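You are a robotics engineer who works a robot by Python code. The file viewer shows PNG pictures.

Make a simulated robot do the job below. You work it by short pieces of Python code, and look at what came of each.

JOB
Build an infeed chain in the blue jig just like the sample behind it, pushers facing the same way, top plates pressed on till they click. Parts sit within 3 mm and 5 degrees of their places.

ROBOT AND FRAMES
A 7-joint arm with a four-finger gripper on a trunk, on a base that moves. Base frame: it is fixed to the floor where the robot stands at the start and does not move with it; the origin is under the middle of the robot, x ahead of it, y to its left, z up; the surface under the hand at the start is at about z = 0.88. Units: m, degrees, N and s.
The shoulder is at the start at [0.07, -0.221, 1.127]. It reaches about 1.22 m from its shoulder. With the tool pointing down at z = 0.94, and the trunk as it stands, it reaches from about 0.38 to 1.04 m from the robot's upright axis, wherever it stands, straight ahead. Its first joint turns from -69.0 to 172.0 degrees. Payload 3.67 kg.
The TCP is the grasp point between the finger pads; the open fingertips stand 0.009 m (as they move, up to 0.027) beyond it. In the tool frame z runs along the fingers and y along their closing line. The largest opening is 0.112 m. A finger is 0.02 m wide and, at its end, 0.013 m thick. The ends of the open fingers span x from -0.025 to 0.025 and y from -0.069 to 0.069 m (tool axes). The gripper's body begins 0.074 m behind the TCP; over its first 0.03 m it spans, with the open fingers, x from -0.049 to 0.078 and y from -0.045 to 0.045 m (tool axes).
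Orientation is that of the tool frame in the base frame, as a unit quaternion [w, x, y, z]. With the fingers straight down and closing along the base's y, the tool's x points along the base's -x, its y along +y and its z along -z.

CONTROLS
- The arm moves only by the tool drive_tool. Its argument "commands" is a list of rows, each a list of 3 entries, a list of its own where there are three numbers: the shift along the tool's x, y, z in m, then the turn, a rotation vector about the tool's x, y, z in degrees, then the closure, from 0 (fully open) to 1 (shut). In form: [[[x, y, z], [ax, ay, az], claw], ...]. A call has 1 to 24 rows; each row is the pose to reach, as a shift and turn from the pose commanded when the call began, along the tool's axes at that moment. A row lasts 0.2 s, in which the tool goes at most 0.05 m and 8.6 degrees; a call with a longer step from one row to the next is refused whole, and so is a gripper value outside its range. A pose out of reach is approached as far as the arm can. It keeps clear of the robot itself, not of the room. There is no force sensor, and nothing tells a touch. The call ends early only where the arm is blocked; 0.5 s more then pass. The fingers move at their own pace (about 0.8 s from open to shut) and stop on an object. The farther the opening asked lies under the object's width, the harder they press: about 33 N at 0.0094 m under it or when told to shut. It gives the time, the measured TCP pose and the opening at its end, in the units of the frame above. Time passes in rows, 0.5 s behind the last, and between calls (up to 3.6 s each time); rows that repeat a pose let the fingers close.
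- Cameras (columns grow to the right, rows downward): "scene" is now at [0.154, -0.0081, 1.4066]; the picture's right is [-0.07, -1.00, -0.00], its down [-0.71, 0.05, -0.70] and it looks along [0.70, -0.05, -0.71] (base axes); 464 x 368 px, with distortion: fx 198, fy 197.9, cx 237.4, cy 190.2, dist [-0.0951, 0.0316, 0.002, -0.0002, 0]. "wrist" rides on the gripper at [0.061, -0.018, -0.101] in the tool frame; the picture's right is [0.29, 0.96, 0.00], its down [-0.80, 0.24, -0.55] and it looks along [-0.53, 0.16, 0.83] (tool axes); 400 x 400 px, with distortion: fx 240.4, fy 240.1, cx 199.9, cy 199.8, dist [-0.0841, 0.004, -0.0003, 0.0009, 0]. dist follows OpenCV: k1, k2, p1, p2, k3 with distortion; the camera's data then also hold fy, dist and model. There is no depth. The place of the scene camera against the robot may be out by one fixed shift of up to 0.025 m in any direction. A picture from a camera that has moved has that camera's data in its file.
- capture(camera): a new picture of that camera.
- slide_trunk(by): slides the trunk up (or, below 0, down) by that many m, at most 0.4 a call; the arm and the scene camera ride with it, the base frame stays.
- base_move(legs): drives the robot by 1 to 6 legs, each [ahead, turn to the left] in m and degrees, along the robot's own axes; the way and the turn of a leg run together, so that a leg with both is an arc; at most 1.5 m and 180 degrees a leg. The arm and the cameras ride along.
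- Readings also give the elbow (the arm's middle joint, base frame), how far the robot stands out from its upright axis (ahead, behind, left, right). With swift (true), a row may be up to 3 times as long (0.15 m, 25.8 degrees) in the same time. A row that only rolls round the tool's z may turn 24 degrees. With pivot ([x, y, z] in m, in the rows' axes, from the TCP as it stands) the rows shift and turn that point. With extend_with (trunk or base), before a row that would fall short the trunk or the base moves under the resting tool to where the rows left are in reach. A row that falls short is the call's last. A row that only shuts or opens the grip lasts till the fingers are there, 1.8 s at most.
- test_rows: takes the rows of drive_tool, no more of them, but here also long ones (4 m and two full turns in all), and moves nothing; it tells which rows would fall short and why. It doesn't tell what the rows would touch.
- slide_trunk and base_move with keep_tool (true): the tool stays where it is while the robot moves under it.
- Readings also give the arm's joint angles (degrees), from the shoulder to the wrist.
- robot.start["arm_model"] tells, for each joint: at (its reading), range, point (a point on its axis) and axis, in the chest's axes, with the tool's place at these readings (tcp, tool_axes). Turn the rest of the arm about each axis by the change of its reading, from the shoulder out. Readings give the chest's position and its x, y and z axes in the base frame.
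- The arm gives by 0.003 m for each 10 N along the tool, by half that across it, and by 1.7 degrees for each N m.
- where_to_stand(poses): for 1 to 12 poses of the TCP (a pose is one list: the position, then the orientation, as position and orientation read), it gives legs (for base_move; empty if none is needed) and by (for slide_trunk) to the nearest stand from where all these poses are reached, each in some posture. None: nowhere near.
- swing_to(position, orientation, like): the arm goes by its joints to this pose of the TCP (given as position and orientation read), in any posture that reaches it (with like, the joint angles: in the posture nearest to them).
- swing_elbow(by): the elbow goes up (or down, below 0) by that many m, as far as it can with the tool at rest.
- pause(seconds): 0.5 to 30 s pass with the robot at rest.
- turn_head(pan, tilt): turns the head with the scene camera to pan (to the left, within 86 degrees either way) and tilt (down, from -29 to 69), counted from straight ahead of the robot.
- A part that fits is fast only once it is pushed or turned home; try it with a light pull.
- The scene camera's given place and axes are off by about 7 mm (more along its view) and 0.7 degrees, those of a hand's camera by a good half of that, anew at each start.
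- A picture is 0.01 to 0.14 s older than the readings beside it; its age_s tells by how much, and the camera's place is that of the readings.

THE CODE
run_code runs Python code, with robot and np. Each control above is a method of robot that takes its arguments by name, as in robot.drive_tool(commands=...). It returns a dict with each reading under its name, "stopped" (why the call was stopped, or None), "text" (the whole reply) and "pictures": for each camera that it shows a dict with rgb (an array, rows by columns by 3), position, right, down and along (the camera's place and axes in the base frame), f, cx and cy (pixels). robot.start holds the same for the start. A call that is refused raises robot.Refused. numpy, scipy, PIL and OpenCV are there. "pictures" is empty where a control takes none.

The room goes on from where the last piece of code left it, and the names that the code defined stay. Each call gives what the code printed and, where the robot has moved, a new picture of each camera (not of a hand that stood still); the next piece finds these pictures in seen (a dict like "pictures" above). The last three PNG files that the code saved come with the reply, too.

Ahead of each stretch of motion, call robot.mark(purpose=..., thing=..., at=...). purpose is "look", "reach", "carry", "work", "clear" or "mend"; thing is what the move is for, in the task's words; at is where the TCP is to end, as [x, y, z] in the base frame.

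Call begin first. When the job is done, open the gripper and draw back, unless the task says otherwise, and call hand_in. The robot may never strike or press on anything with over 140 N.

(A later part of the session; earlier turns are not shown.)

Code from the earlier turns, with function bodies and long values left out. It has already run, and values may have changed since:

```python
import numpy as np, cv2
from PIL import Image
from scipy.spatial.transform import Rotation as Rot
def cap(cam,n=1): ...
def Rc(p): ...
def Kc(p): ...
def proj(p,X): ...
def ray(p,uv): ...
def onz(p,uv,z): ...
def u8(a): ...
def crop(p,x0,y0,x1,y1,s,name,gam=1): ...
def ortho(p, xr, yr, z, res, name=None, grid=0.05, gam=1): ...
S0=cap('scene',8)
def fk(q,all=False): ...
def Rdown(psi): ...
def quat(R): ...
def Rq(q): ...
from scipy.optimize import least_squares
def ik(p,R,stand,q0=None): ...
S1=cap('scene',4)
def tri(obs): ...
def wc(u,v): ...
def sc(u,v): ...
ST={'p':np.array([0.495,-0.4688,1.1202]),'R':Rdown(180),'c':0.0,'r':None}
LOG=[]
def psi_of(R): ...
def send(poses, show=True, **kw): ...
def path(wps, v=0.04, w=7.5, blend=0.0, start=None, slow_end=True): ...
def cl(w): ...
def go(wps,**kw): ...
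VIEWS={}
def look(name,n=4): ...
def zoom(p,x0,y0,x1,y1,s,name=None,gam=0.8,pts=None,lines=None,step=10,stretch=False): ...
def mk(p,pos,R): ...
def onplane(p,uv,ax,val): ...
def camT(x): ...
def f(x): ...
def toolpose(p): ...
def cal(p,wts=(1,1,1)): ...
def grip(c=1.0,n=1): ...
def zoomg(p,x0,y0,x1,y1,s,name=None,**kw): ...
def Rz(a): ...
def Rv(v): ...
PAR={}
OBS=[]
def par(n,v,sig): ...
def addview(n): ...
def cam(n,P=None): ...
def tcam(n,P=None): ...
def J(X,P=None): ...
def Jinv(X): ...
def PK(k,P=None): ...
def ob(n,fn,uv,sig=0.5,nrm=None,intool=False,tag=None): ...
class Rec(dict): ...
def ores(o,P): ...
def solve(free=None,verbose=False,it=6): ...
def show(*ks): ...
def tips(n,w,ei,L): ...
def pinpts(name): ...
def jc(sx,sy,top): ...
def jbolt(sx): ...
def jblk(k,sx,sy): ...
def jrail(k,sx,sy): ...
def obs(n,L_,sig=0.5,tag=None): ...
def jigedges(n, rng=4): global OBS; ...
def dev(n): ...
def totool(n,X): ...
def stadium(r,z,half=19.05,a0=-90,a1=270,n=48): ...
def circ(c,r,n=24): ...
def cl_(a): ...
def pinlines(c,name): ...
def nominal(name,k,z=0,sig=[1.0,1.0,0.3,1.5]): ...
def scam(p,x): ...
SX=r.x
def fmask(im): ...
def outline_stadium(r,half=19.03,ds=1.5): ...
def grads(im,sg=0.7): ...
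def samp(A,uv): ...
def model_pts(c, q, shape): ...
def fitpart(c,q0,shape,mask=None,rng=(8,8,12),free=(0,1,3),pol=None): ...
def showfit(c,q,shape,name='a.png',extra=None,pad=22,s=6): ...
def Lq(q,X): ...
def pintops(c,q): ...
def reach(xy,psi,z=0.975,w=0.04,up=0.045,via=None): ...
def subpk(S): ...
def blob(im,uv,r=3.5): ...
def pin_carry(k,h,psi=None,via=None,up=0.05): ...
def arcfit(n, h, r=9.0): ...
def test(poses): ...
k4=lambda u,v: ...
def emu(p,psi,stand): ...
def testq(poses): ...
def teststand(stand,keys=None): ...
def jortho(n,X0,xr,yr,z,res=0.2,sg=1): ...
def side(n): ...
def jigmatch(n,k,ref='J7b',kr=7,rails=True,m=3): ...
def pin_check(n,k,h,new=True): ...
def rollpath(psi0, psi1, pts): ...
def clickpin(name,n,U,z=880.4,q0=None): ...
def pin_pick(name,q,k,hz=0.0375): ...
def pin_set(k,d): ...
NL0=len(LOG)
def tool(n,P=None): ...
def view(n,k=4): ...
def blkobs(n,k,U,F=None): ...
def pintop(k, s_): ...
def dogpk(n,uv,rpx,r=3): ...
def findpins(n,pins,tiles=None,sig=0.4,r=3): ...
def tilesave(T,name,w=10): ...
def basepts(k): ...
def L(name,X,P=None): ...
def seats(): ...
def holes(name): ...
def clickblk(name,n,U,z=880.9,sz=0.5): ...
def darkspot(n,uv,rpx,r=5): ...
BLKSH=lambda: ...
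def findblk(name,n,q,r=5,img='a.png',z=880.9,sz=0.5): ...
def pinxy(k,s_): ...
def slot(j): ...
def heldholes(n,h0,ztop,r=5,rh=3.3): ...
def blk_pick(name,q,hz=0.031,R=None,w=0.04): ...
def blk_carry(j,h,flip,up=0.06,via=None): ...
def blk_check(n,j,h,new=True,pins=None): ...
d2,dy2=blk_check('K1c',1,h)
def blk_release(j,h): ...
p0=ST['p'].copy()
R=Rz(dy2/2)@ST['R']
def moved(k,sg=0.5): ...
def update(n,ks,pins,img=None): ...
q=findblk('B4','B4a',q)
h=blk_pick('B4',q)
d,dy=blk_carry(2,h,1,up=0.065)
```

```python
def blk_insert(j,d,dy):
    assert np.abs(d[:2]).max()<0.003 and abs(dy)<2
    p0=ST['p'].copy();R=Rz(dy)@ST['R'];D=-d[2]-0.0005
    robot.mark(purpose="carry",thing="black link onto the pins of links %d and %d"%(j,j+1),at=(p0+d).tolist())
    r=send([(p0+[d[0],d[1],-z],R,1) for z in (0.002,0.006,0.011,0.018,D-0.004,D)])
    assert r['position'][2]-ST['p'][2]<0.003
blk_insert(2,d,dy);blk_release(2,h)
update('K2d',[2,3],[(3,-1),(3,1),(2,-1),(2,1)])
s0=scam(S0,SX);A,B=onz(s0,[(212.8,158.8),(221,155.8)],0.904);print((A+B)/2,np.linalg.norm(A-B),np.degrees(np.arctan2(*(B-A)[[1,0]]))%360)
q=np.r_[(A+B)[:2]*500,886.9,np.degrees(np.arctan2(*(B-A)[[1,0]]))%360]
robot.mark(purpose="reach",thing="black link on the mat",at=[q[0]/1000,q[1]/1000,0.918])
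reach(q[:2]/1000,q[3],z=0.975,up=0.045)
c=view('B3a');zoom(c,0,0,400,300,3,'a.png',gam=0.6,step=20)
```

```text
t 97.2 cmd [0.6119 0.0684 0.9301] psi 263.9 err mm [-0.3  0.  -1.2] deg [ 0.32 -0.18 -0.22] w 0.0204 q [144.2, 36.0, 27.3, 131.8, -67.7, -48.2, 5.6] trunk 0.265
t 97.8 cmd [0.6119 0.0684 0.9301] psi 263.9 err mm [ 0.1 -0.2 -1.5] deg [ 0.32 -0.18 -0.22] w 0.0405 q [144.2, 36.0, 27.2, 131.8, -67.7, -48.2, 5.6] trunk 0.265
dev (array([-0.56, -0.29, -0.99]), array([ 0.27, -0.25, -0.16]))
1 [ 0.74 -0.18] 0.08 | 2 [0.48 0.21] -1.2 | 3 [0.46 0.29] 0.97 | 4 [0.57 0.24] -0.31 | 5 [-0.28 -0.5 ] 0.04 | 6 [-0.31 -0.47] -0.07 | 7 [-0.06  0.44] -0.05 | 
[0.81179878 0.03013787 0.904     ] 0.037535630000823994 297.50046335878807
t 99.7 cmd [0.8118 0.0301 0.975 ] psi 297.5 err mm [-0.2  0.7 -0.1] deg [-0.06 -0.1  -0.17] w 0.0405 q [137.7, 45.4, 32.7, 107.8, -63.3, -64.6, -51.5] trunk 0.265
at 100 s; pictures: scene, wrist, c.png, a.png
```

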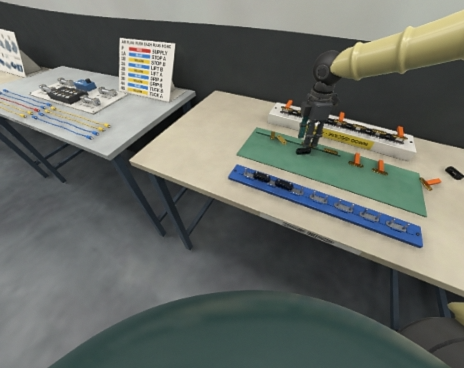

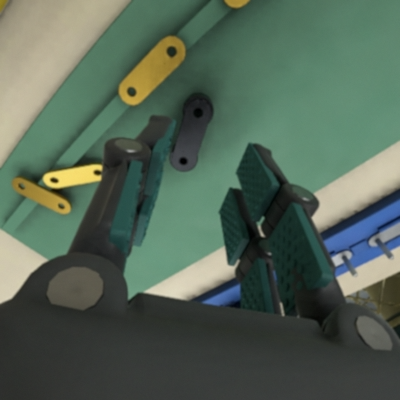

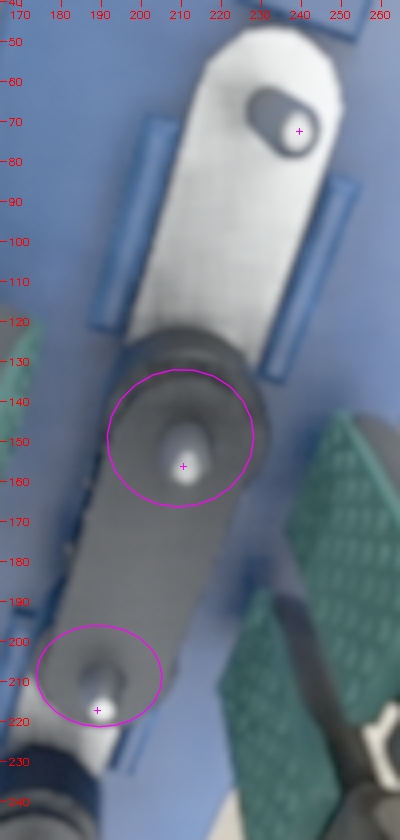

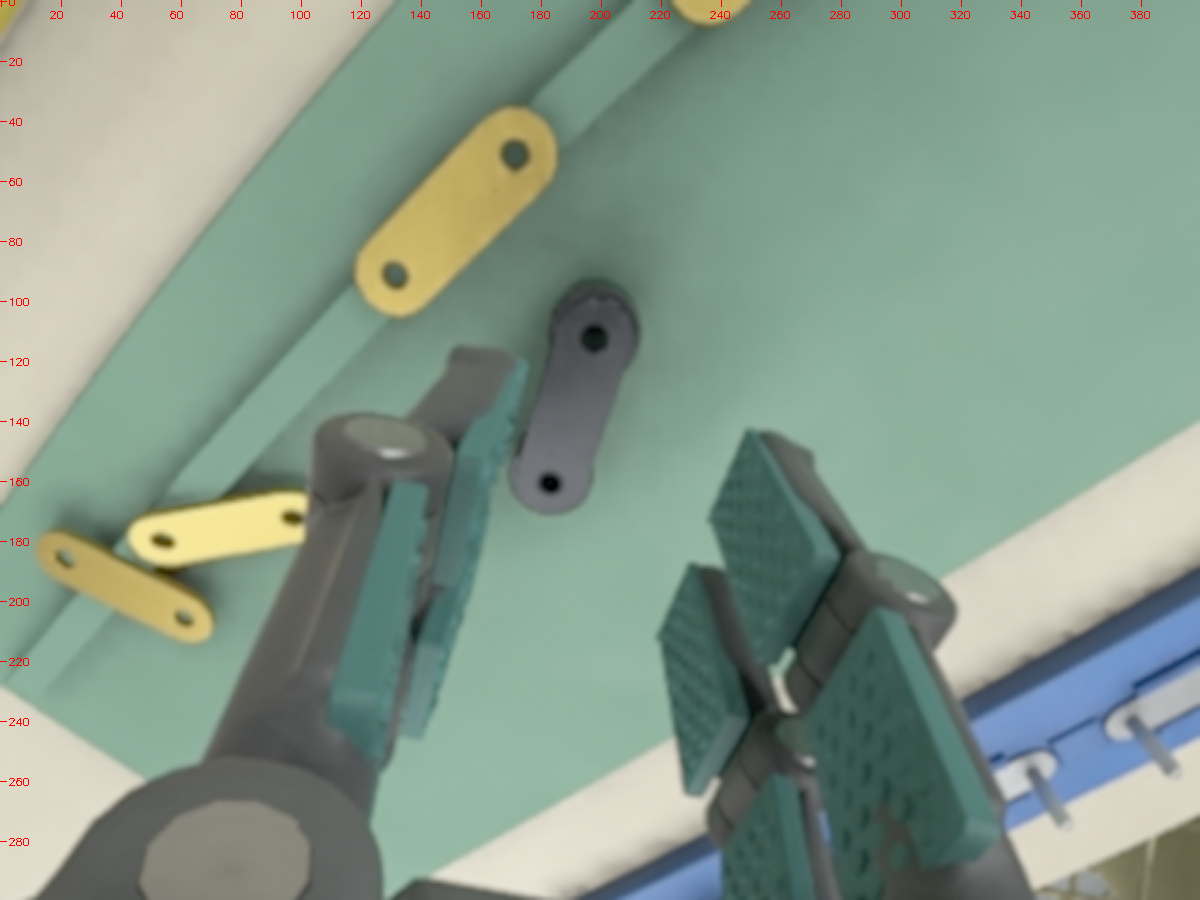

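```python
q=clickblk('B3','B3a',[darkspot('B3a',u,4,3)[0] for u in [(197.8,112),(183.2,160.3)]],z=886.9,sz=1.0)
c=cam('B3a');U=[darkspot('B3a',u,4.5,3)[0] for u in [(171.3,51),(131.6,91)]];print(U)
for z in (0.893,0.897,0.900,0.903): A,B=onz(c,U,z);print(z,(A+B)/2,np.linalg.norm(A-B))
def footprint(cen,psi,w,z,th=0.0135):
    R=Rdown(psi);out=[]
    for sy in(1,-1):
        out.append(cl_(np.array([np.r_[(np.r_[cen[:2],0]+R@[x,sy*y,0])[:2],z] for x,y in[(0.025,w/2),(0.025,w/2+th),(-0.025,w/2+th),(-0.025,w/2)]])))
    return out
def oplot(c,xr,yr,z,res,polys,name,gam=0.7):
    a=ortho(c,xr,yr,z,res,None,grid=0.02,gam=gam)
    for P_ in polys: cv2.polylines(a,[np.round(np.c_[(yr[1]-P_[:,1])/res,(xr[1]-P_[:,0])/res]*16).astype(np.int32)],False,(255,0,255),1,cv2.LINE_AA,4)
    Image.fromarray(a).save(name)
oplot(c,(0.77,0.91),(-0.04,0.21),0.899,0.00025,footprint(q/1000,q[3],0.032,0.899),'a.png')
```

```text
B3 [819.06  31.78 887.33 296.85] [17.7 11. ] [-0.   0.1  0.  -0.1]
[array([171.20446255,  51.22033995]), array([131.3243392 ,  91.51208973])]
0.893 [0.86794192 0.01952857 0.893     ] 0.03887854510377128
0.897 [0.86767539 0.01878423 0.897     ] 0.03802168091584667
0.9 [0.8674755  0.01822598 0.9       ] 0.03737903277490318
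0.903 [0.86727561 0.01766773 0.903     ] 0.03673638463395973
at 100 s; pictures: a.png
```

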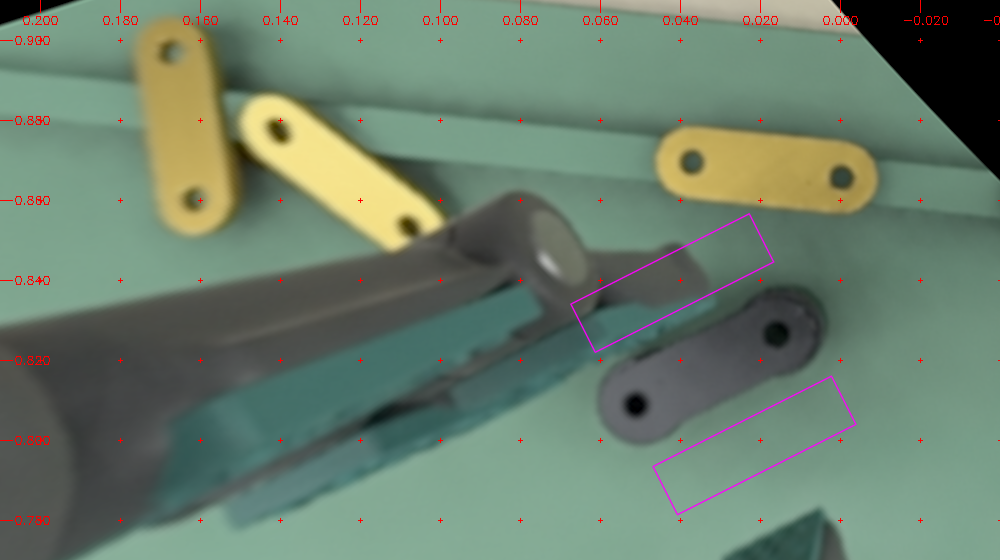

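```python
h=blk_pick('B3',q,hz=0.033,w=0.029)
d,dy=blk_carry(3,h,1,up=0.06)
```

```text
t 100.8 cmd [0.8197 0.0314 0.9203] psi 296.9 err mm [-0.4  0.4 -0.5] deg [-0.06 -0.1   0.06] w 0.0287 q [133.1, 44.5, 31.6, 106.9, -65.7, -60.2, -50.5] trunk 0.265
B3 [819.06  31.78 887.29 296.79] [17.7 11. ] [-0.  0.  0.  0.]
in hand before grip [ 0.3  0.1 32.6] yaw -0.1
t 101.3 cmd [0.8197 0.0314 0.9203] psi 296.9 err mm [-0.6  0.2 -0.3] deg [0.   0.   0.06] w 0.0201 q [133.2, 44.6, 31.6, 107.0, -65.6, -60.2, -50.5] trunk 0.265
t 104.1 cmd [ 0.6046 -0.0077  0.9622] psi 263.8 err mm [ 0.1  0.9 -1.1] deg [ 0.08 -0.09  0.04] w 0.0201 q [153.2, 47.0, 22.4, 136.2, -69.1, -56.2, 0.8] trunk 0.265
holes in hand [[20.08, -0.21, 14.89], [-17.82, -0.2, 14.89]] [0.51 0.7 ] dist 37.90 dev (array([ 0.59,  0.69, -1.79]), array([ 0.07, -0.16, -0.02]))
to go [ -1.3    1.27 -31.7 ] turn 0.01 pin gap 37.99
at 104 s; pictures: scene, wrist, b.png
```

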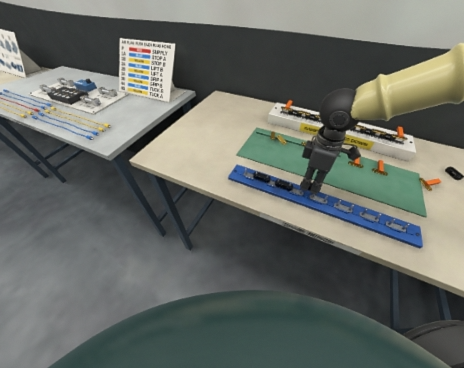

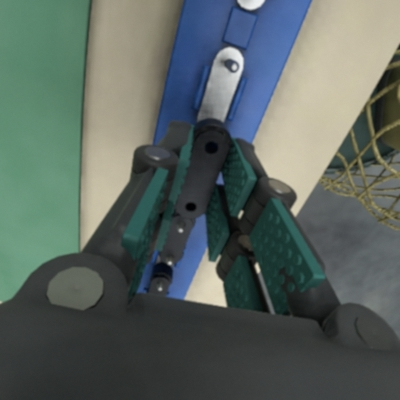

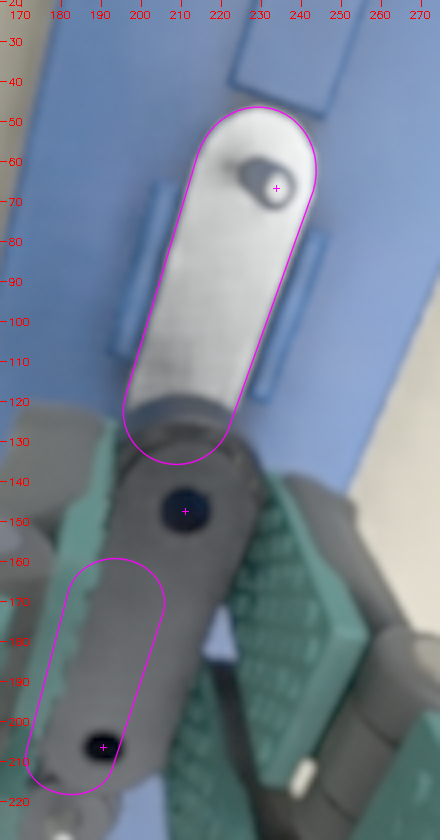

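```python
blk_insert(3,d,dy);blk_release(3,h)
update('K3d',[3,4],[(4,-1),(4,1),(3,-1),(3,1)])
A,B=onz(s0,[(333.2,140.3),(340.2,144.3)],0.898);ps=np.degrees(np.arctan2(*(B-A)[[1,0]]))%360;print((A+B)/2,np.linalg.norm(A-B),ps,ST['r']['elbow'])
q=np.r_[(A+B)[:2]*500+[3,0],880.9,ps]
test([(ST['p']+[0,0,0.05],ST['R'],.6),([q[0]/1000,q[1]/1000,0.975],Rdown(ps),.6),([q[0]/1000,q[1]/1000,0.912],Rdown(ps),.6)])
robot.mark(purpose="reach",thing="black link at the far right",at=[q[0]/1000,q[1]/1000,0.912])
reach(q[:2]/1000,q[3],z=0.975,up=0.05)
c=view('B2a');zoom(c,100,40,300,240,3,'a.png',gam=0.6,step=20);print(ST['r']['elbow'])
```

```text
t 105.7 cmd [ 0.6033 -0.0064  0.931 ] psi 263.8 err mm [ 0.5 -0.1 -1.1] deg [ 0.08 -0.09  0.03] w 0.0201 q [149.9, 46.0, 21.6, 136.6, -72.7, -53.2, 3.2] trunk 0.265
t 106.4 cmd [ 0.6033 -0.0064  0.931 ] psi 263.8 err mm [ 0.2 -0.7 -2.5] deg [ 0.08 -0.09  0.03] w 0.0405 q [149.8, 46.1, 21.5, 136.6, -72.9, -53.0, 3.2] trunk 0.265
dev (array([ 0.59,  0.64, -1.88]), array([ 0.11, -0.15, -0.  ]))
1 [ 0.74 -0.18] 0.08 | 2 [0.48 0.21] -1.2 | 3 [0.45 0.6 ] 0.57 | 4 [0.36 0.55] 0.09 | 5 [-0.28 -0.5 ] 0.04 | 6 [-0.31 -0.47] -0.07 | 7 [-0.06  0.44] -0.05 | 
[ 0.89629204 -0.51948805  0.898     ] 0.03933364928794286 209.0060671428584 [0.5457, -0.3937, 1.4302]
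every row is in reach
t 111.3 cmd [ 0.8993 -0.5195  0.975 ] psi 209.0 err mm [-0.7  2.1  0. ] deg [ 0.   -0.47 -0.18] w 0.0405 q [147.1, 94.5, 47.2, 88.3, -96.0, -103.4, -8.2] trunk 0.265
[0.4359, -0.6226, 1.1036]
at 111 s; pictures: scene, wrist, c.png, a.png
```

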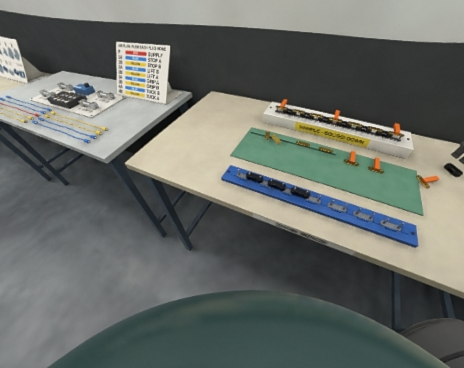

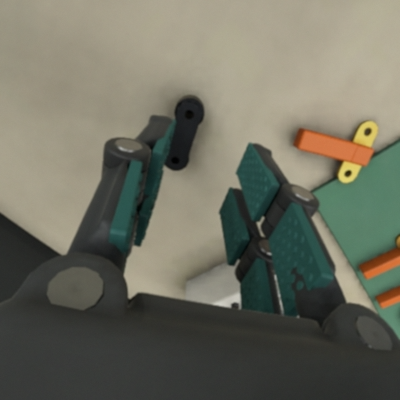

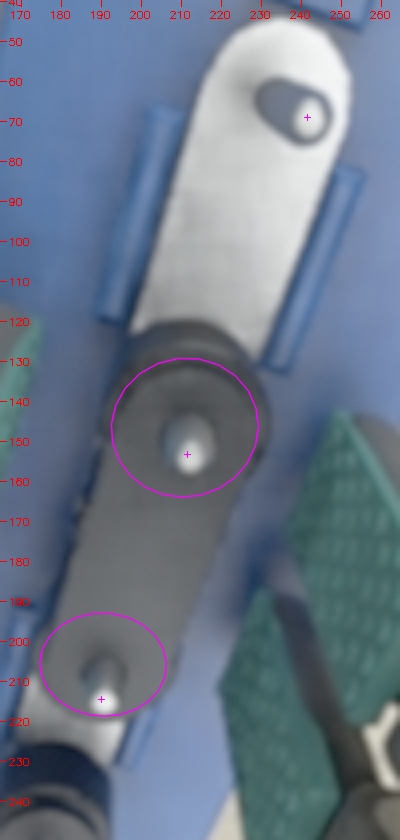

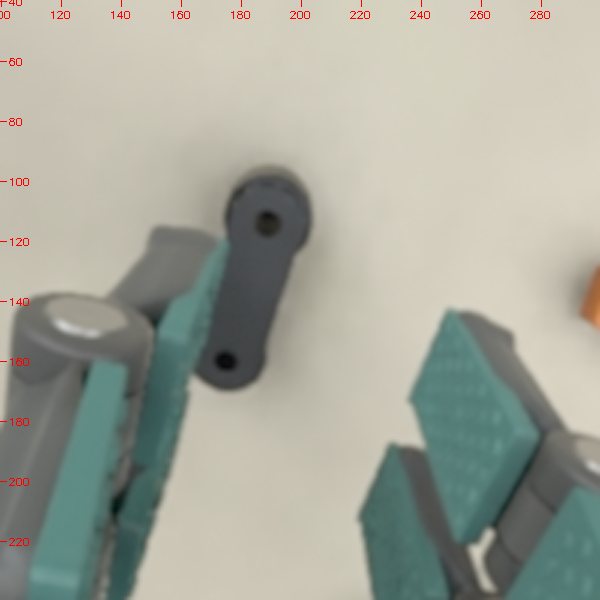

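```python
print(ST['r']['text'])
q=clickblk('B2','B2a',[darkspot('B2a',u,4,3)[0] for u in [(189,113.8),(175,159.5)]])
r=robot.swing_elbow(by=0.35);print(r['text']);ST['r']=r
print((np.array(r['position'])-ST['p'])*1000,np.degrees(Rot.from_matrix(Rq(r['orientation'])@ST['R'].T).as_rotvec()))
```

```text
time_s: 111.3
position: [0.8986, -0.5174, 0.975]
orientation: [0.004, -0.249, 0.969, -0.001]
grip_width: 0.0405
joint angles: [147.1, 94.5, 47.2, 88.3, -96.0, -103.4, -8.2]
elbow: [0.4359, -0.6226, 1.1036]
joints allow a turn about the tool's z of: [180.0, -160.0]
trunk travel left (down, up): [-0.575, 0.265]
robot x, y, heading: [0.0299, 0.0054, 25.9]
stands out: [0.596, 0.28, 0.301, 0.899]
chest position: [0.0456, -0.019, 1.1296]
chest axes: [[0.898, 0.4399, -0.0002], [-0.4398, 0.8977, 0.0262], [0.0117, -0.0234, 0.9997]]
head pan, tilt: [-6.0, 49.9]
B2 [ 905.61 -529.31  881.07  207.23] [17.7 11. ] [-0.1  0.2  0.1 -0.3]
time_s: 116.8
position: [0.8986, -0.5188, 0.9733]
orientation: [0.003, -0.249, 0.969, 0.0]
grip_width: 0.0405
joint angles: [142.2, 94.2, 51.1, 87.9, -95.3, -102.4, -8.6]
elbow: [0.4342, -0.6218, 1.1085]
out of reach, approached as far as the arm can: row 1
trunk travel left (down, up): [-0.575, 0.265]
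robot x, y, heading: [0.0299, 0.0054, 25.9]
stands out: [0.596, 0.28, 0.301, 0.9]
chest position: [0.0455, -0.0174, 1.1314]
chest axes: [[0.898, 0.4399, -0.0002], [-0.4398, 0.8978, 0.024], [0.0107, -0.0215, 0.9997]]
head pan, tilt: [-6.0, 49.9]
[-0.69203665  0.68805166 -1.7       ] [ 0.08605033 -0.33265926 -0.18353653]
at 117 s; pictures: scene, wrist
```

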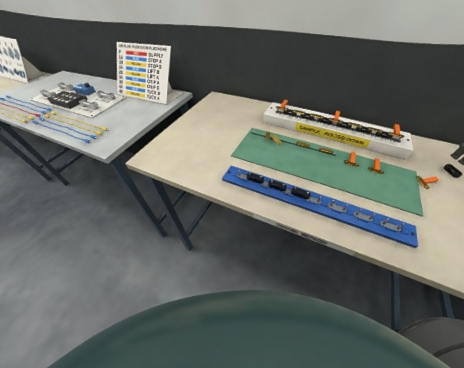

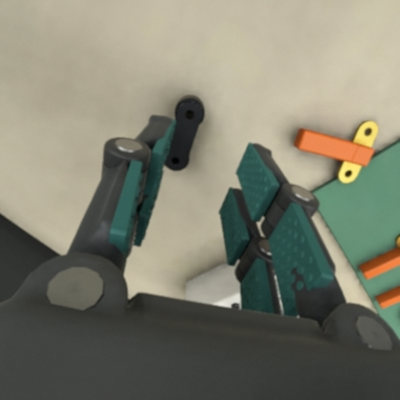

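```python
for l in LOG[NL0-2:]:
    r_=l[3];print(r_['time_s'],r_['chest axes'][2],r_['chest position'],r_['elbow'],r_['stands out'][3])
def armpts(r_):
    p,R,P_=fk(r_['joint angles'],True);A=np.array(r_['chest axes']).T;return P_@A.T+r_['chest position'],A@p+r_['chest position']
print(armpts(ST['r']))
```

```text
63.5 [-0.0001, -0.0003, 1.0] [0.0002, 0.0009, 1.1269] [0.4861, -0.2566, 1.4359] 0.346
65.2 [0.0001, -0.0003, 1.0] [0.0004, 0.0008, 1.127] [0.4478, -0.3018, 1.4727] 0.383
70.5 [0.0004, 0.0, 1.0] [0.0326, 0.007, 1.1262] [0.6809, -0.0148, 1.249] 0.402
72.0 [0.0004, -0.0002, 1.0] [0.0325, 0.0068, 1.1262] [0.6787, -0.0129, 1.2253] 0.399
72.5 [0.0004, -0.0002, 1.0] [0.0326, 0.0068, 1.1262] [0.6787, -0.0129, 1.2253] 0.399
75.6 [0.0005, -0.0009, 1.0] [0.0334, 0.0072, 1.1264] [0.5942, -0.1909, 1.4577] 0.519
76.7 [0.0, -0.0003, 1.0] [0.0321, 0.0076, 1.1253] [0.5932, -0.1916, 1.4585] 0.517
77.2 [0.0003, -0.0003, 1.0] [0.0325, 0.0076, 1.1251] [0.5953, -0.1892, 1.4588] 0.517
80.2 [0.0003, -0.0001, 1.0] [0.0324, 0.0077, 1.1256] [0.5537, -0.0019, 1.4662] 0.319
81.2 [0.0005, -0.0002, 1.0] [0.033, 0.0065, 1.1265] [0.5663, 0.0245, 1.4375] 0.306
81.9 [0.0004, 0.0, 1.0] [0.0328, 0.0068, 1.1265] [0.5628, 0.0223, 1.4404] 0.306
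84.9 [0.0004, -0.0002, 1.0] [0.0329, 0.0065, 1.1265] [0.5789, -0.2407, 1.4664] 0.556
86.1 [0.0003, -0.0003, 1.0] [0.0328, 0.0065, 1.1265] [0.5862, -0.2326, 1.464] 0.553
87.1 [0.0001, -0.0005, 1.0] [0.0326, 0.0062, 1.1266] [0.5916, -0.2243, 1.4604] 0.546
87.8 [0.0002, -0.0002, 1.0] [0.0327, 0.0065, 1.1265] [0.5877, -0.2244, 1.4603] 0.545
90.6 [0.0003, -0.0002, 1.0] [0.0331, 0.0072, 1.1277] [0.5609, 0.0775, 1.41] 0.3
92.1 [0.0001, 0.0, 1.0] [0.0328, 0.0076, 1.1259] [0.5712, 0.0898, 1.3819] 0.3
92.7 [0.0003, 0.0, 1.0] [0.0329, 0.0077, 1.1259] [0.5704, 0.0895, 1.3847] 0.3
95.8 [0.0005, -0.0005, 1.0] [0.0338, 0.0063, 1.1277] [0.5613, -0.3174, 1.4629] 0.617
97.2 [0.0002, -0.0003, 1.0] [0.0336, 0.0065, 1.1278] [0.5713, -0.2993, 1.4599] 0.607
97.8 [0.0003, -0.0003, 1.0] [0.0337, 0.0066, 1.1277] [0.5718, -0.3028, 1.4589] 0.607
99.7 [0.0004, -0.0002, 1.0] [0.0335, 0.0069, 1.1266] [0.5998, -0.3599, 1.3846] 0.678
100.8 [0.0004, -0.0006, 1.0] [0.0335, 0.0065, 1.1267] [0.6174, -0.3423, 1.3668] 0.673
101.3 [0.0005, -0.0004, 1.0] [0.0336, 0.0067, 1.1267] [0.6185, -0.3449, 1.3677] 0.673
104.1 [0.0006, -0.0004, 1.0] [0.0332, 0.0073, 1.1272] [0.5306, -0.4096, 1.4391] 0.688
105.7 [0.0002, -0.0009, 1.0] [0.0329, 0.006, 1.1272] [0.5443, -0.395, 1.4315] 0.682
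106.4 [0.0003, -0.0005, 1.0] [0.0331, 0.0064, 1.1272] [0.5457, -0.3937, 1.4302] 0.682
111.3 [0.0117, -0.0234, 0.9997] [0.0456, -0.019, 1.1296] [0.4359, -0.6226, 1.1036] 0.899
(array([[ 0.16799611, -0.10857438,  1.12822679],
       [ 0.20553927, -0.18514538,  1.12627217],
       [ 0.2675377 , -0.32772501,  1.11361018],
       [ 0.44513395, -0.6467792 ,  1.09233942],
       [ 0.59893856, -0.62889395,  1.12336286],
       [ 0.8973406 , -0.51861266,  1.19636288],
       [ 0.89780327, -0.51844604,  1.14136571]]), array([ 0.89927121, -0.51799863,  0.97487467]))
at 117 s; pictures: none, as the robot has not moved
```

```python
robot.mark(purpose="reach",thing="black link at the far right",at=[q[0]/1000,q[1]/1000,0.914])
R=Rdown(q[3]);tg=q[:3]/1000+[0,0,0.034]
go([(tg+[0.0007,-0.001,0.03],R,cl(0.04)),(tg+[0.0007,-0.001,0],R,cl(0.04))],v=0.015,blend=0.5)
print(ST['r']['chest axes'][2],ST['r']['elbow'])
view('B2b');q2=findblk('B2','B2b',q);h=totool('B2b',q2[:3]/1000)*1000;print(h,dev('B2b'))
```

```text
t 119.0 cmd [ 0.9063 -0.5303  0.9151] psi 207.2 err mm [-1.2  0.8 -2.2] deg [ 0.11 -0.45 -0.05] w 0.0405 q [139.3, 94.9, 47.7, 86.7, -95.8, -96.0, -8.3] trunk 0.263
[0.0114, -0.0228, 0.9997] [0.4268, -0.6281, 1.0993]
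B2 [ 905.48 -529.31  881.47  207.5 ] [17.72 11.  ] [-0.   0.2 -0.1 -0.4]
[-0.69562349  0.40625829 31.52213362] (array([-1.49,  0.32, -2.08]), array([-0.  , -0.39, -0.05]))
at 119 s; pictures: scene, wrist, a.png
```

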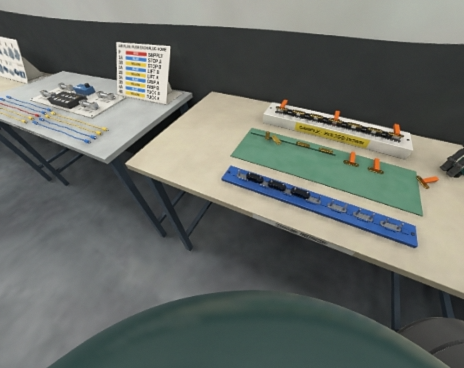

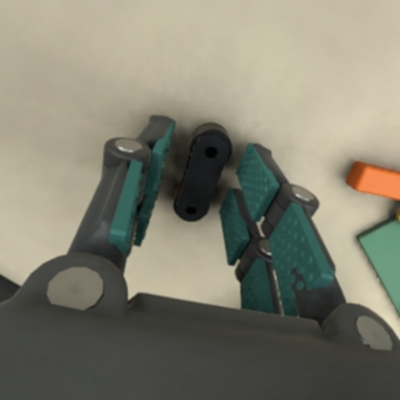

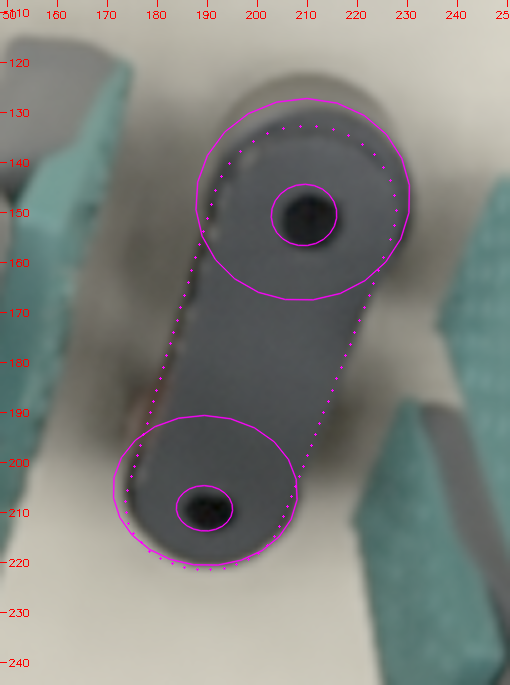

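```python
r=grip(1.0);assert 0.016<r['grip_width']<0.025
c0,psi,dd=slot(4)
robot.mark(purpose="carry",thing="black link onto the pins of links 4 and 5",at=(c0+[0,0,0.035]).tolist())
p0=ST['p'].copy()
go([(p0+[0,0,0.1],ST['R'],1),([c0[0],c0[1],1.0],Rdown(psi+180),1)],blend=0.8,v=0.035)
print(ST['r']['text'])
```

```text
t 119.8 cmd [ 0.9063 -0.5303  0.9151] psi 207.2 err mm [-0.   1.5 -2. ] deg [ 0.05 -0.22 -0.16] w 0.0209 q [139.3, 94.8, 47.7, 86.5, -95.6, -96.2, -8.2] trunk 0.263
t 124.4 cmd [ 0.5962 -0.0831  1.    ] psi 265.6 err mm [-2.3  2.2 -4.1] deg [ 0.32 -0.01 -0.18] w 0.0209 q [139.2, 76.0, 50.5, 139.2, -76.5, -87.4, -0.4] trunk 0.263
time_s: 124.4
position: [0.5939, -0.0809, 0.9959]
orientation: [0.002, -0.678, 0.735, 0.002]
grip_width: 0.0209
joint angles: [139.2, 76.0, 50.5, 139.2, -76.5, -87.4, -0.4]
elbow: [0.5162, -0.5554, 1.2297]
joints allow a turn about the tool's z of: [170.0, -170.0]
trunk travel left (down, up): [-0.577, 0.263]
robot x, y, heading: [0.0298, 0.0055, 25.9]
stands out: [0.522, 0.28, 0.3, 0.808]
chest position: [0.034, 0.0075, 1.1295]
chest axes: [[0.8981, 0.4399, 0.0], [-0.4399, 0.8981, 0.0007], [0.0003, -0.0006, 1.0]]
head pan, tilt: [-6.0, 49.9]
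at 124 s; pictures: scene, wrist
```

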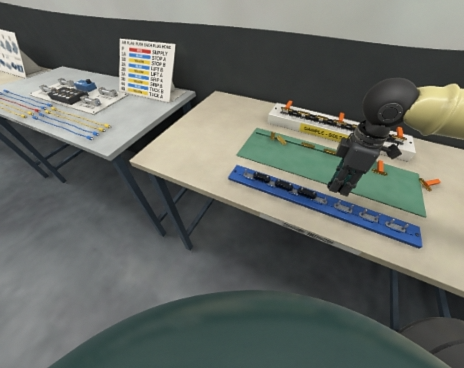

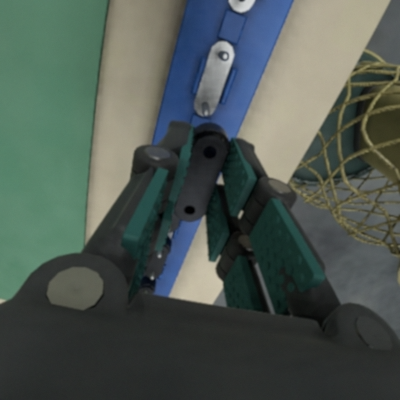

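```python
robot.mark(purpose="mend",thing="arm posture, so that the base stays level",at=ST['p'].tolist())
r=robot.swing_elbow(by=0.36);print(r['text']);ST['r']=r
print((np.array(r['position'])-ST['p'])*1000,np.degrees(Rot.from_matrix(Rq(r['orientation'])@ST['R'].T).as_rotvec()))
CUR=(0.033,0.0075,26.1)
def emu(p,psi,stand):
    bx,by,h,dz=stand;pl=Rz(-h)@(np.array(p)-[bx,by,dz]);return Rz(CUR[2])@pl+[CUR[0],CUR[1],0],Rdown(psi-h+CUR[2])
TG={'B1':(0.54,-0.539,149),'B6':(1.114,-0.065,137),'G1':(0.877,0.163,186),'G2':(0.865,0.125,226),'G3':(0.867,0.018,264),'G4':(0.86,-0.07,264),'U1':(0.83,-0.17,174),'U3':(0.81,-0.42,115)}
for k in (1,2,3,4,5,6,7): TG['Jb%d'%k]=tuple(J([PK(k),0,0])[:2])+(264,)
for k in (5,6,7): TG['J%d'%k]=tuple(J([PK(k),0,0])[:2])+(84.5,)
for k in (1,4,7): TG['K%d'%k]=tuple(J([PK(k),-15,0])[:2])+(174,)
def teststand(stand,keys=None):
    bad=[]
    for k,v in TG.items():
        z0=0.908 if k[0] in'PBGU' else 0.93
        t=testq([emu([0.65,-0.1,1.02],180,stand),emu([v[0],v[1],1.0],v[2],stand),emu([v[0],v[1],z0],v[2],stand)])
        if 'every row' not in t: bad.append(k+':'+t[18:100])
    print(stand,*bad,sep='\n   ')
teststand((0.111,0.0255,0,0));teststand((0.10,0.026,5,0))
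```

```text
time_s: 126.6
position: [0.5947, -0.0802, 0.9974]
orientation: [0.002, -0.678, 0.735, 0.002]
grip_width: 0.0202
joint angles: [169.5, 52.3, 9.5, 139.2, -66.0, -60.4, -9.7]
elbow: [0.4555, -0.4842, 1.4376]
out of reach, approached as far as the arm can: row 1
trunk travel left (down, up): [-0.577, 0.263]
robot x, y, heading: [0.0298, 0.0055, 25.9]
stands out: [0.532, 0.28, 0.3, 0.727]
chest position: [0.0325, 0.007, 1.1294]
chest axes: [[0.8981, 0.4399, -0.0001], [-0.4399, 0.8981, -0.0003], [-0.0001, 0.0003, 1.0]]
head pan, tilt: [-6.0, 49.9]
[-1.52230183  2.90838228 -2.6       ] [ 0.3238845  -0.01255871 -0.17899112]
(0.111, 0.0255, 0, 0)
(0.1, 0.026, 5, 0)
at 127 s; pictures: scene, wrist
```

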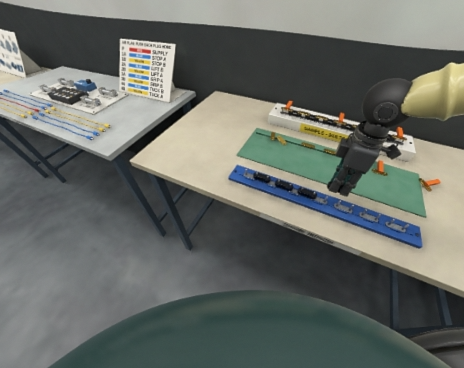

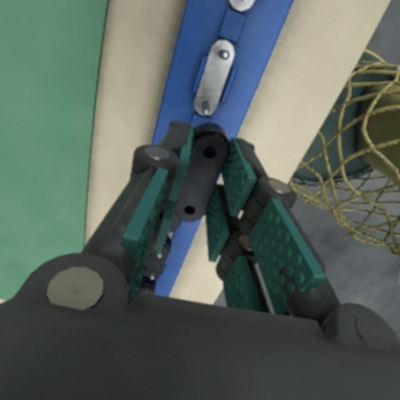

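```python
r=robot.base_move(legs=[[0.08,-26]],keep_tool=True);print(r['text']);ST['r']=r
def hardsync(r):
    global NL0
    ST['p']=np.array(r['position']);ST['R']=Rq(r['orientation']);ST['r']=r;NL0=len(LOG)
    LOG.append((ST['p'].copy(),ST['R'].copy(),ST['c'],{k:v for k,v in r.items() if k!='pictures'}))
def resync(skip=()):
    Ls=[l for i,l in enumerate(LOG) if i>=NL0 and i not in SKIP];o=ST['p'].copy()
    def f(x):
        M=Rv(x[3:]);res=[]
        for p,R,c,r_ in Ls: res+=list((M@(p-o)+o+x[:3]/1000-r_['position'])*1000/0.85)+list(np.degrees(Rot.from_matrix(M@R@Rq(r_['orientation']).T).as_rotvec())/0.17)
        return np.array(res)
    x=least_squares(f,np.zeros(6),loss='soft_l1').x;M=Rv(x[3:])
    for i in range(NL0,len(LOG)): l=LOG[i];LOG[i]=(M@(l[0]-o)+o+x[:3]/1000,M@l[1],l[2],l[3])
    ST['p']=o+x[:3]/1000;ST['R']=M@ST['R'];print('resync',x.round(2),len(Ls))
SKIP=set()
hardsync(r)
par('st3',[0,0,0],[2,2,0.15]);STAND='st3'
OFF=np.zeros(3)
c0,psi,dd=slot(4);R=Rdown(psi+180);tg=c0+[0,0,0.0032]-R@np.array([h[0],0,h[2]])/1000
robot.mark(purpose="carry",thing="black link onto the pins of links 4 and 5",at=tg.tolist())
go([(tg+[0,0,0.034],R,1)],v=0.02);resync()
def blk_check(n,j,h,new=True,pins=None):
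    tiles=[]
    if new:
        view(n);jigedges(n);solve(['v'+n,STAND]);sg=side(n)
        if pins is None: pins=[(j+1,-1)] if sg<0 else [(j,1)]
        findpins(n,pins,tiles,r=4);solve(['v'+n,STAND]);jigedges(n);solve(['v'+n,STAND])
    zt=h[2]-PAR['blk'][0];A,U,V=heldholes(n,h,zt);t,R=tool(n)
    print('holes in hand',A.round(2).tolist(),np.round(V,2),'dist %.2f'%np.linalg.norm(A[0]-A[1]),'dev',dev(n))
    W=t+(A+[0,0,PAR['blk'][0]])@R.T/1000;c0,psi,dd=slot(j);e=(W[0]-W[1])*side(n)
    d=c0+[0,0,0.0032]-W.mean(0);dy=psi-np.degrees(np.arctan2(e[1],e[0]));print('to go',(d*1000).round(2),'turn %.2f'%dy,'pin gap %.2f'%dd)
    cc=cam(n);ls=[proj(cc,L('L%d'%k,cl_(stadium(9.25,3.2)))) for k in (j,j+1)]
    pts_=U+[o['uv'][0] for o in OBS if o['v']==n and str(o['tag']).startswith('top')]
    zoom(VIEWS[n],165,20,275,230,4,'b.png',gam=0.55,lines=ls,pts=pts_)
    return d,dy
d,dy=blk_check('K4b',4,h);show('st3')
```

```text
time_s: 131.1
position: [0.5935, -0.0816, 0.9963]
orientation: [0.001, -0.678, 0.735, 0.001]
grip_width: 0.0202
joint angles: [148.2, 30.2, 38.9, 136.7, -58.8, -50.7, -13.3]
elbow: [0.4467, -0.4399, 1.5063]
trunk travel left (down, up): [-0.578, 0.262]
robot x, y, heading: [0.1111, 0.0233, -0.2]
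stands out: [0.543, 0.28, 0.3, 0.558]
chest position: [0.1118, 0.0253, 1.1299]
chest axes: [[1.0, -0.002, -0.0006], [0.002, 1.0, 0.0004], [0.0006, -0.0004, 1.0]]
head pan, tilt: [-6.0, 49.9]
t 132.8 cmd [ 0.5962 -0.0838  0.9617] psi 265.6 err mm [-0.2 -3.6  0.3] deg [ 0.16 -0.01 -0.18] w 0.0202 q [146.0, 28.5, 36.0, 137.4, -63.0, -46.6, -11.2] trunk 0.262
resync [-0.09 -1.78  0.16  0.07 -0.   -0.09] 2
holes in hand [[17.9, -0.45, 13.81], [-19.51, -0.42, 13.81]] [0.5  0.71] dist 37.41 dev (array([ 0.2 , -1.42,  0.16]), array([ 0.1 , -0.05, -0.05]))
to go [ -0.59   3.03 -34.32] turn 0.09 pin gap 38.76
st3 [-0.56 -0.07  0.01] +- [0.57 0.56 0.1 ]
at 133 s; pictures: scene, wrist, b.png
```

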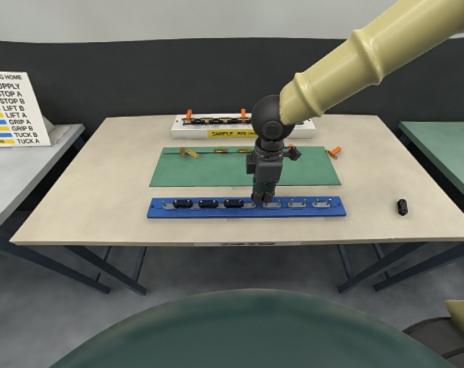

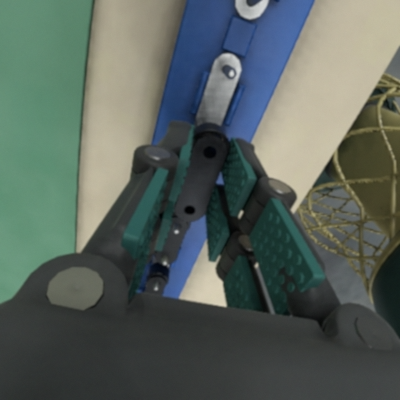

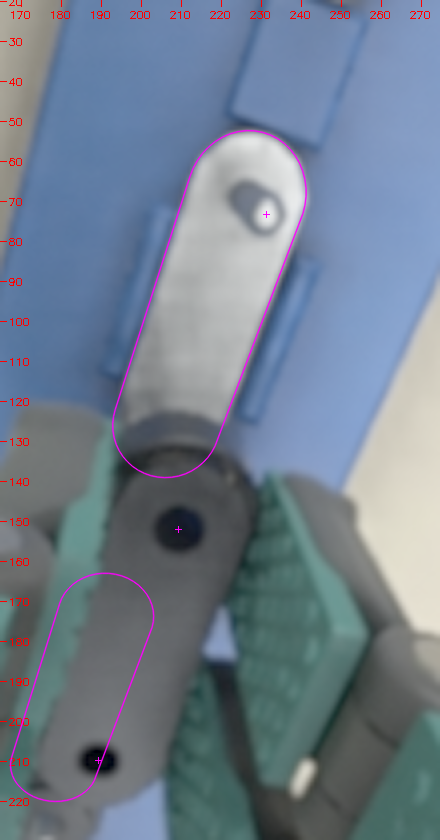

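```python
h[2]+=1.3
d,dy=blk_check('K4b',4,h,False)
blk_insert(4,d,dy);blk_release_old=blk_release
def blk_release(j,h):
    robot.mark(purpose="clear",thing="black link on pins %d and %d"%(j,j+1),at=ST['p'].tolist())
    grip(cl(0.04));resync();n='K%dd'%j;view(n);jigedges(n);solve(['v'+n]);sg=side(n);tiles=[]
    findpins(n,[(j+1,-1)] if sg<0 else [(j,1)],tiles,r=4);solve(['v'+n,STAND]);cc=cam(n)
    zt=3.2+PAR['blk'][0];ls=[proj(cc,L('L%d'%k,circ([s_*19.05,0,zt],9.25))) for k,s_ in((j,-1),(j+1,1))]
    print('dev',dev(n));zoom(VIEWS[n],165,40,265,250,4,'c.png',gam=0.55,lines=ls,pts=[proj(cc,pintop(k,s_)(PAR)) for k in(j,j+1) for s_ in(1,-1)])
blk_release(4,h)
update('K4d',[4,5],[(5,-1),(5,1),(4,-1),(4,1)])
# where is the wall?
S2=cap('scene',4);s2=scam(S2,np.r_[SX[:3],0,0,0])
zoom(S2,60,20,420,140,4,'a.png',gam=0.5,step=20)
```

```text
holes in hand [[17.4, -0.23, 15.11], [-20.43, -0.19, 15.11]] [0.5  0.72] dist 37.83 dev (array([ 0.2 , -1.42,  0.16]), array([ 0.1 , -0.05, -0.05]))
to go [ -0.43   2.3  -33.02] turn 0.10 pin gap 38.76
t 134.3 cmd [ 0.5957 -0.0833  0.9293] psi 265.6 err mm [ 1.3 -2.4  1.3] deg [0.02 0.08 0.3 ] w 0.0202 q [143.1, 26.4, 34.4, 137.6, -67.2, -43.2, -8.5] trunk 0.262
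t 135.2 cmd [ 0.5957 -0.0833  0.9293] psi 265.6 err mm [ 0.3 -2.7  1. ] deg [0.02 0.08 0.3 ] w 0.0403 q [143.0, 26.3, 34.3, 137.6, -67.2, -43.1, -8.5] trunk 0.262
resync [ 0.33 -1.96  0.57  0.    0.03  0.17] 4
dev (array([ 0.56, -0.07, -0.03]), array([0.06, 0.03, 0.1 ]))
1 [ 0.74 -0.18] 0.08 | 2 [0.48 0.21] -1.2 | 3 [0.45 0.6 ] 0.57 | 4 [0.02 0.57] 0.51 | 5 [-0.25 -0.06] -0.84 | 6 [-0.31 -0.47] -0.07 | 7 [-0.06  0.44] -0.05 |
at 135 s; pictures: scene, wrist, b.png, c.png, a.png
```

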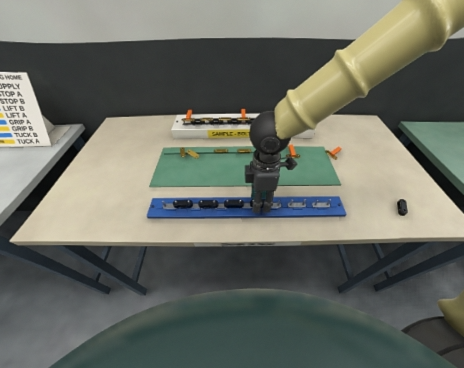

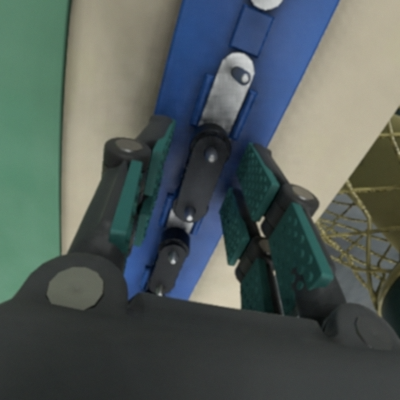

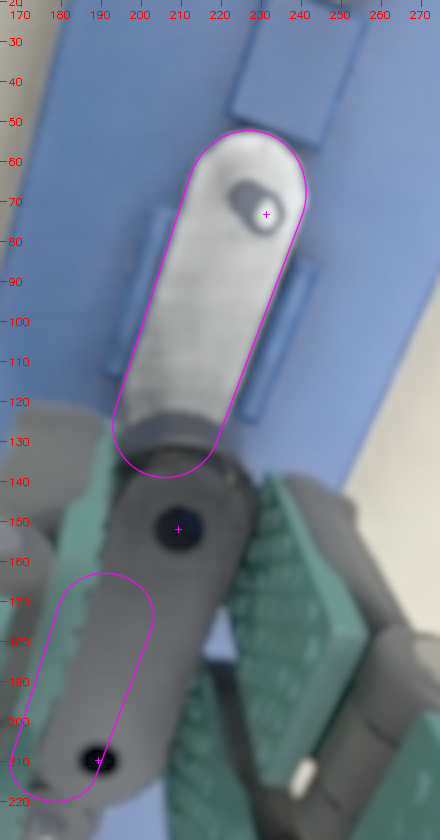

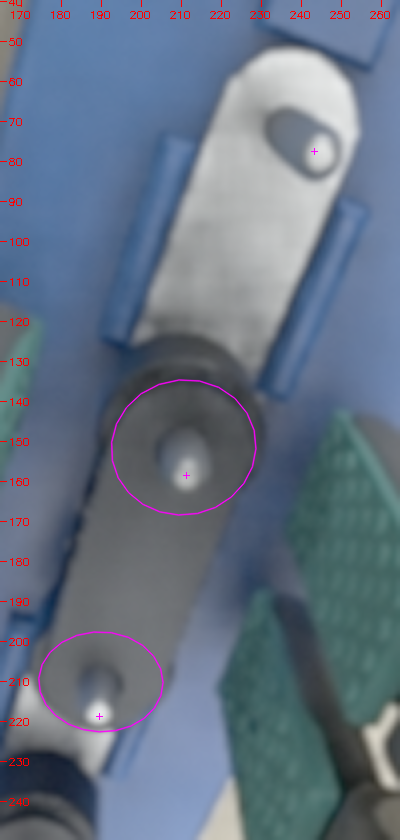

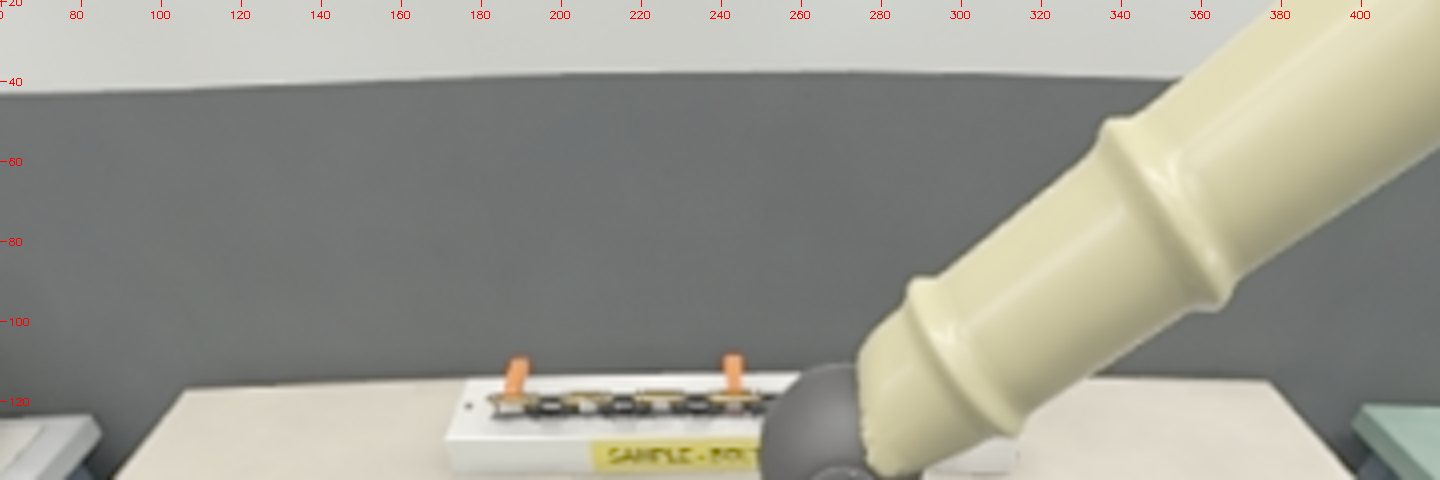

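```python
a=zoom(S0,0,185,80,245,8,gam=0.45);b=zoom(S0,404,185,464,245,8,gam=0.45)
c_=zoom(S1,85,70,225,200,5,gam=0.45)
Image.fromarray(np.hstack([a,b])).save('a.png');Image.fromarray(c_).save('b.png')
zoom(S0,100,215,380,290,4,'c.png',gam=0.45,step=20)
```

```text
at 135 s; pictures: a.png, b.png, c.png
```

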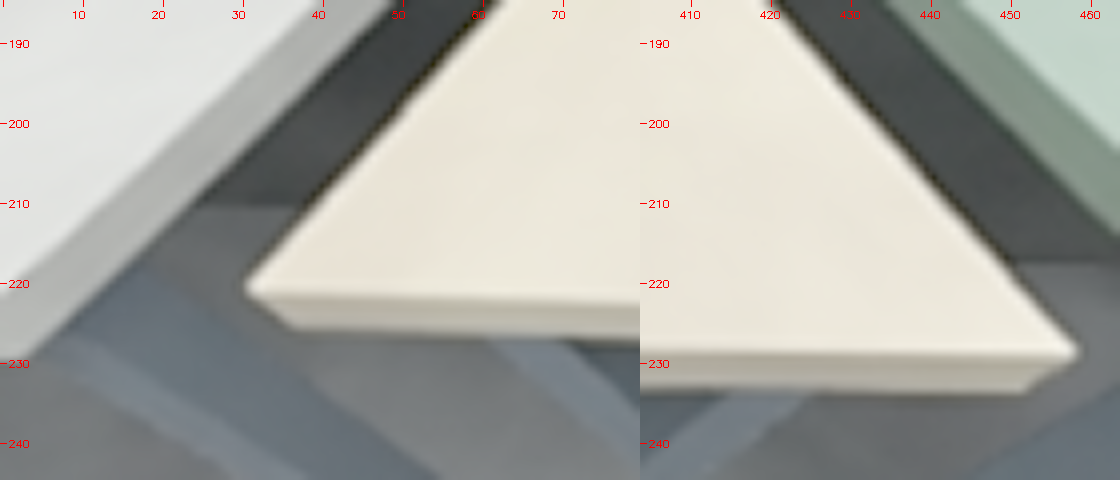

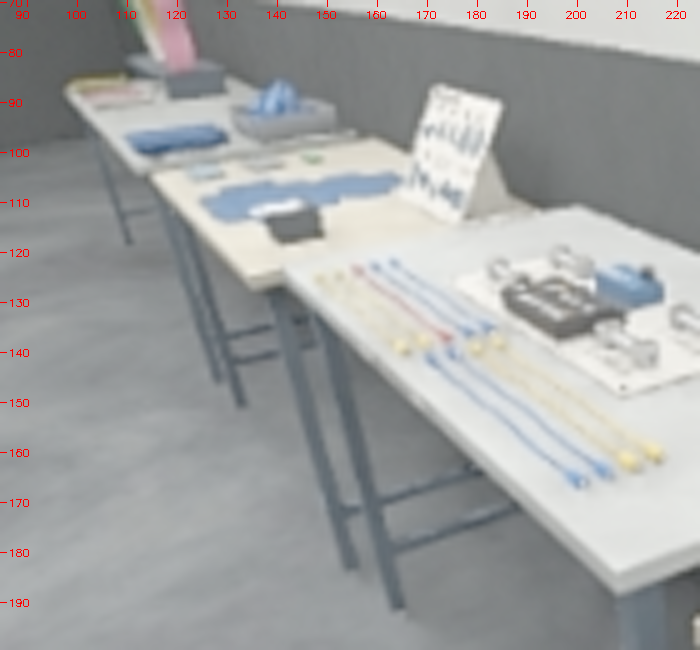

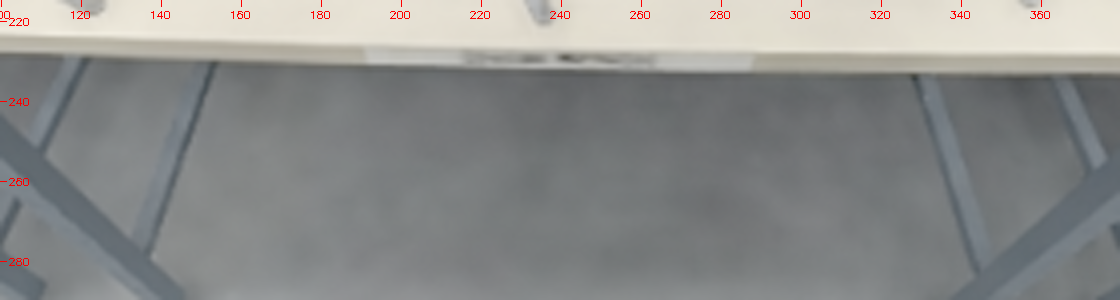

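```python
s0=scam(S0,SX);Wf=onz(s0,[(32,210.3),(455,217.3)],0.0);print('wall',Jinv(Wf).round(0))
c=cam('S1');print('back edge',Jinv(onz(c,[k4(130,5),k4(850,410),k4(1363,728)],0.931)).round(0),'link',Jinv(onz(c,[k4(807,456),k4(880,437)],0.8987)).round(0),'table',Jinv(onz(c,[k4(560,375),k4(975,605)],0.881)).round(0))
print(Jinv(onz(cam('P6a'),[(223,71),(335.5,176.5)],0.931)).round(1))
def sideview(n,x=0.025,res=0.0002,yr=(-0.07,0.07),zr=(-0.085,0.035)):
    c=tcam(n);ys=np.arange(*yr,res);zs=np.arange(*zr,res);Y,Z=np.meshgrid(ys,zs)
    uv=proj(c,np.stack([Y*0+x,Y,Z],-1)).astype(np.float32);a=cv2.remap(c['rgb'].astype(np.float32),uv[...,0],uv[...,1],cv2.INTER_CUBIC);a=u8(255*(np.clip(a,0,255)/255)**0.6).copy()
    for y in range(-60,61,10):
        for z in range(-80,31,10): cv2.drawMarker(a,(int((y/1000-yr[0])/res),int((z/1000-zr[0])/res)),(255,0,0),cv2.MARKER_CROSS,5,1)
        cv2.putText(a,str(y),(int((y/1000-yr[0])/res)-10,12),0,0.4,(255,0,0),1)
    for z in range(-80,31,10): cv2.putText(a,str(z),(2,int((z/1000-zr[0])/res)+4),0,0.4,(255,0,0),1)
    return a
Image.fromarray(sideview('P1b')).save('a.png')
```

```text
wall [[ 1996.  -577.  -893.]
 [-1949.  -597.  -893.]]
back edge [[-241. -477.   38.]
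 [  17. -478.   38.]
 [ 298. -476.   38.]] link [[  22. -529.    6.]
 [  42. -503.    6.]] table [[ -84. -569.  -12.]
 [ 139. -569.  -12.]]
[[-298.4 -357.6   38. ]
 [-297.4 -477.    38. ]]
at 135 s; pictures: a.png
```

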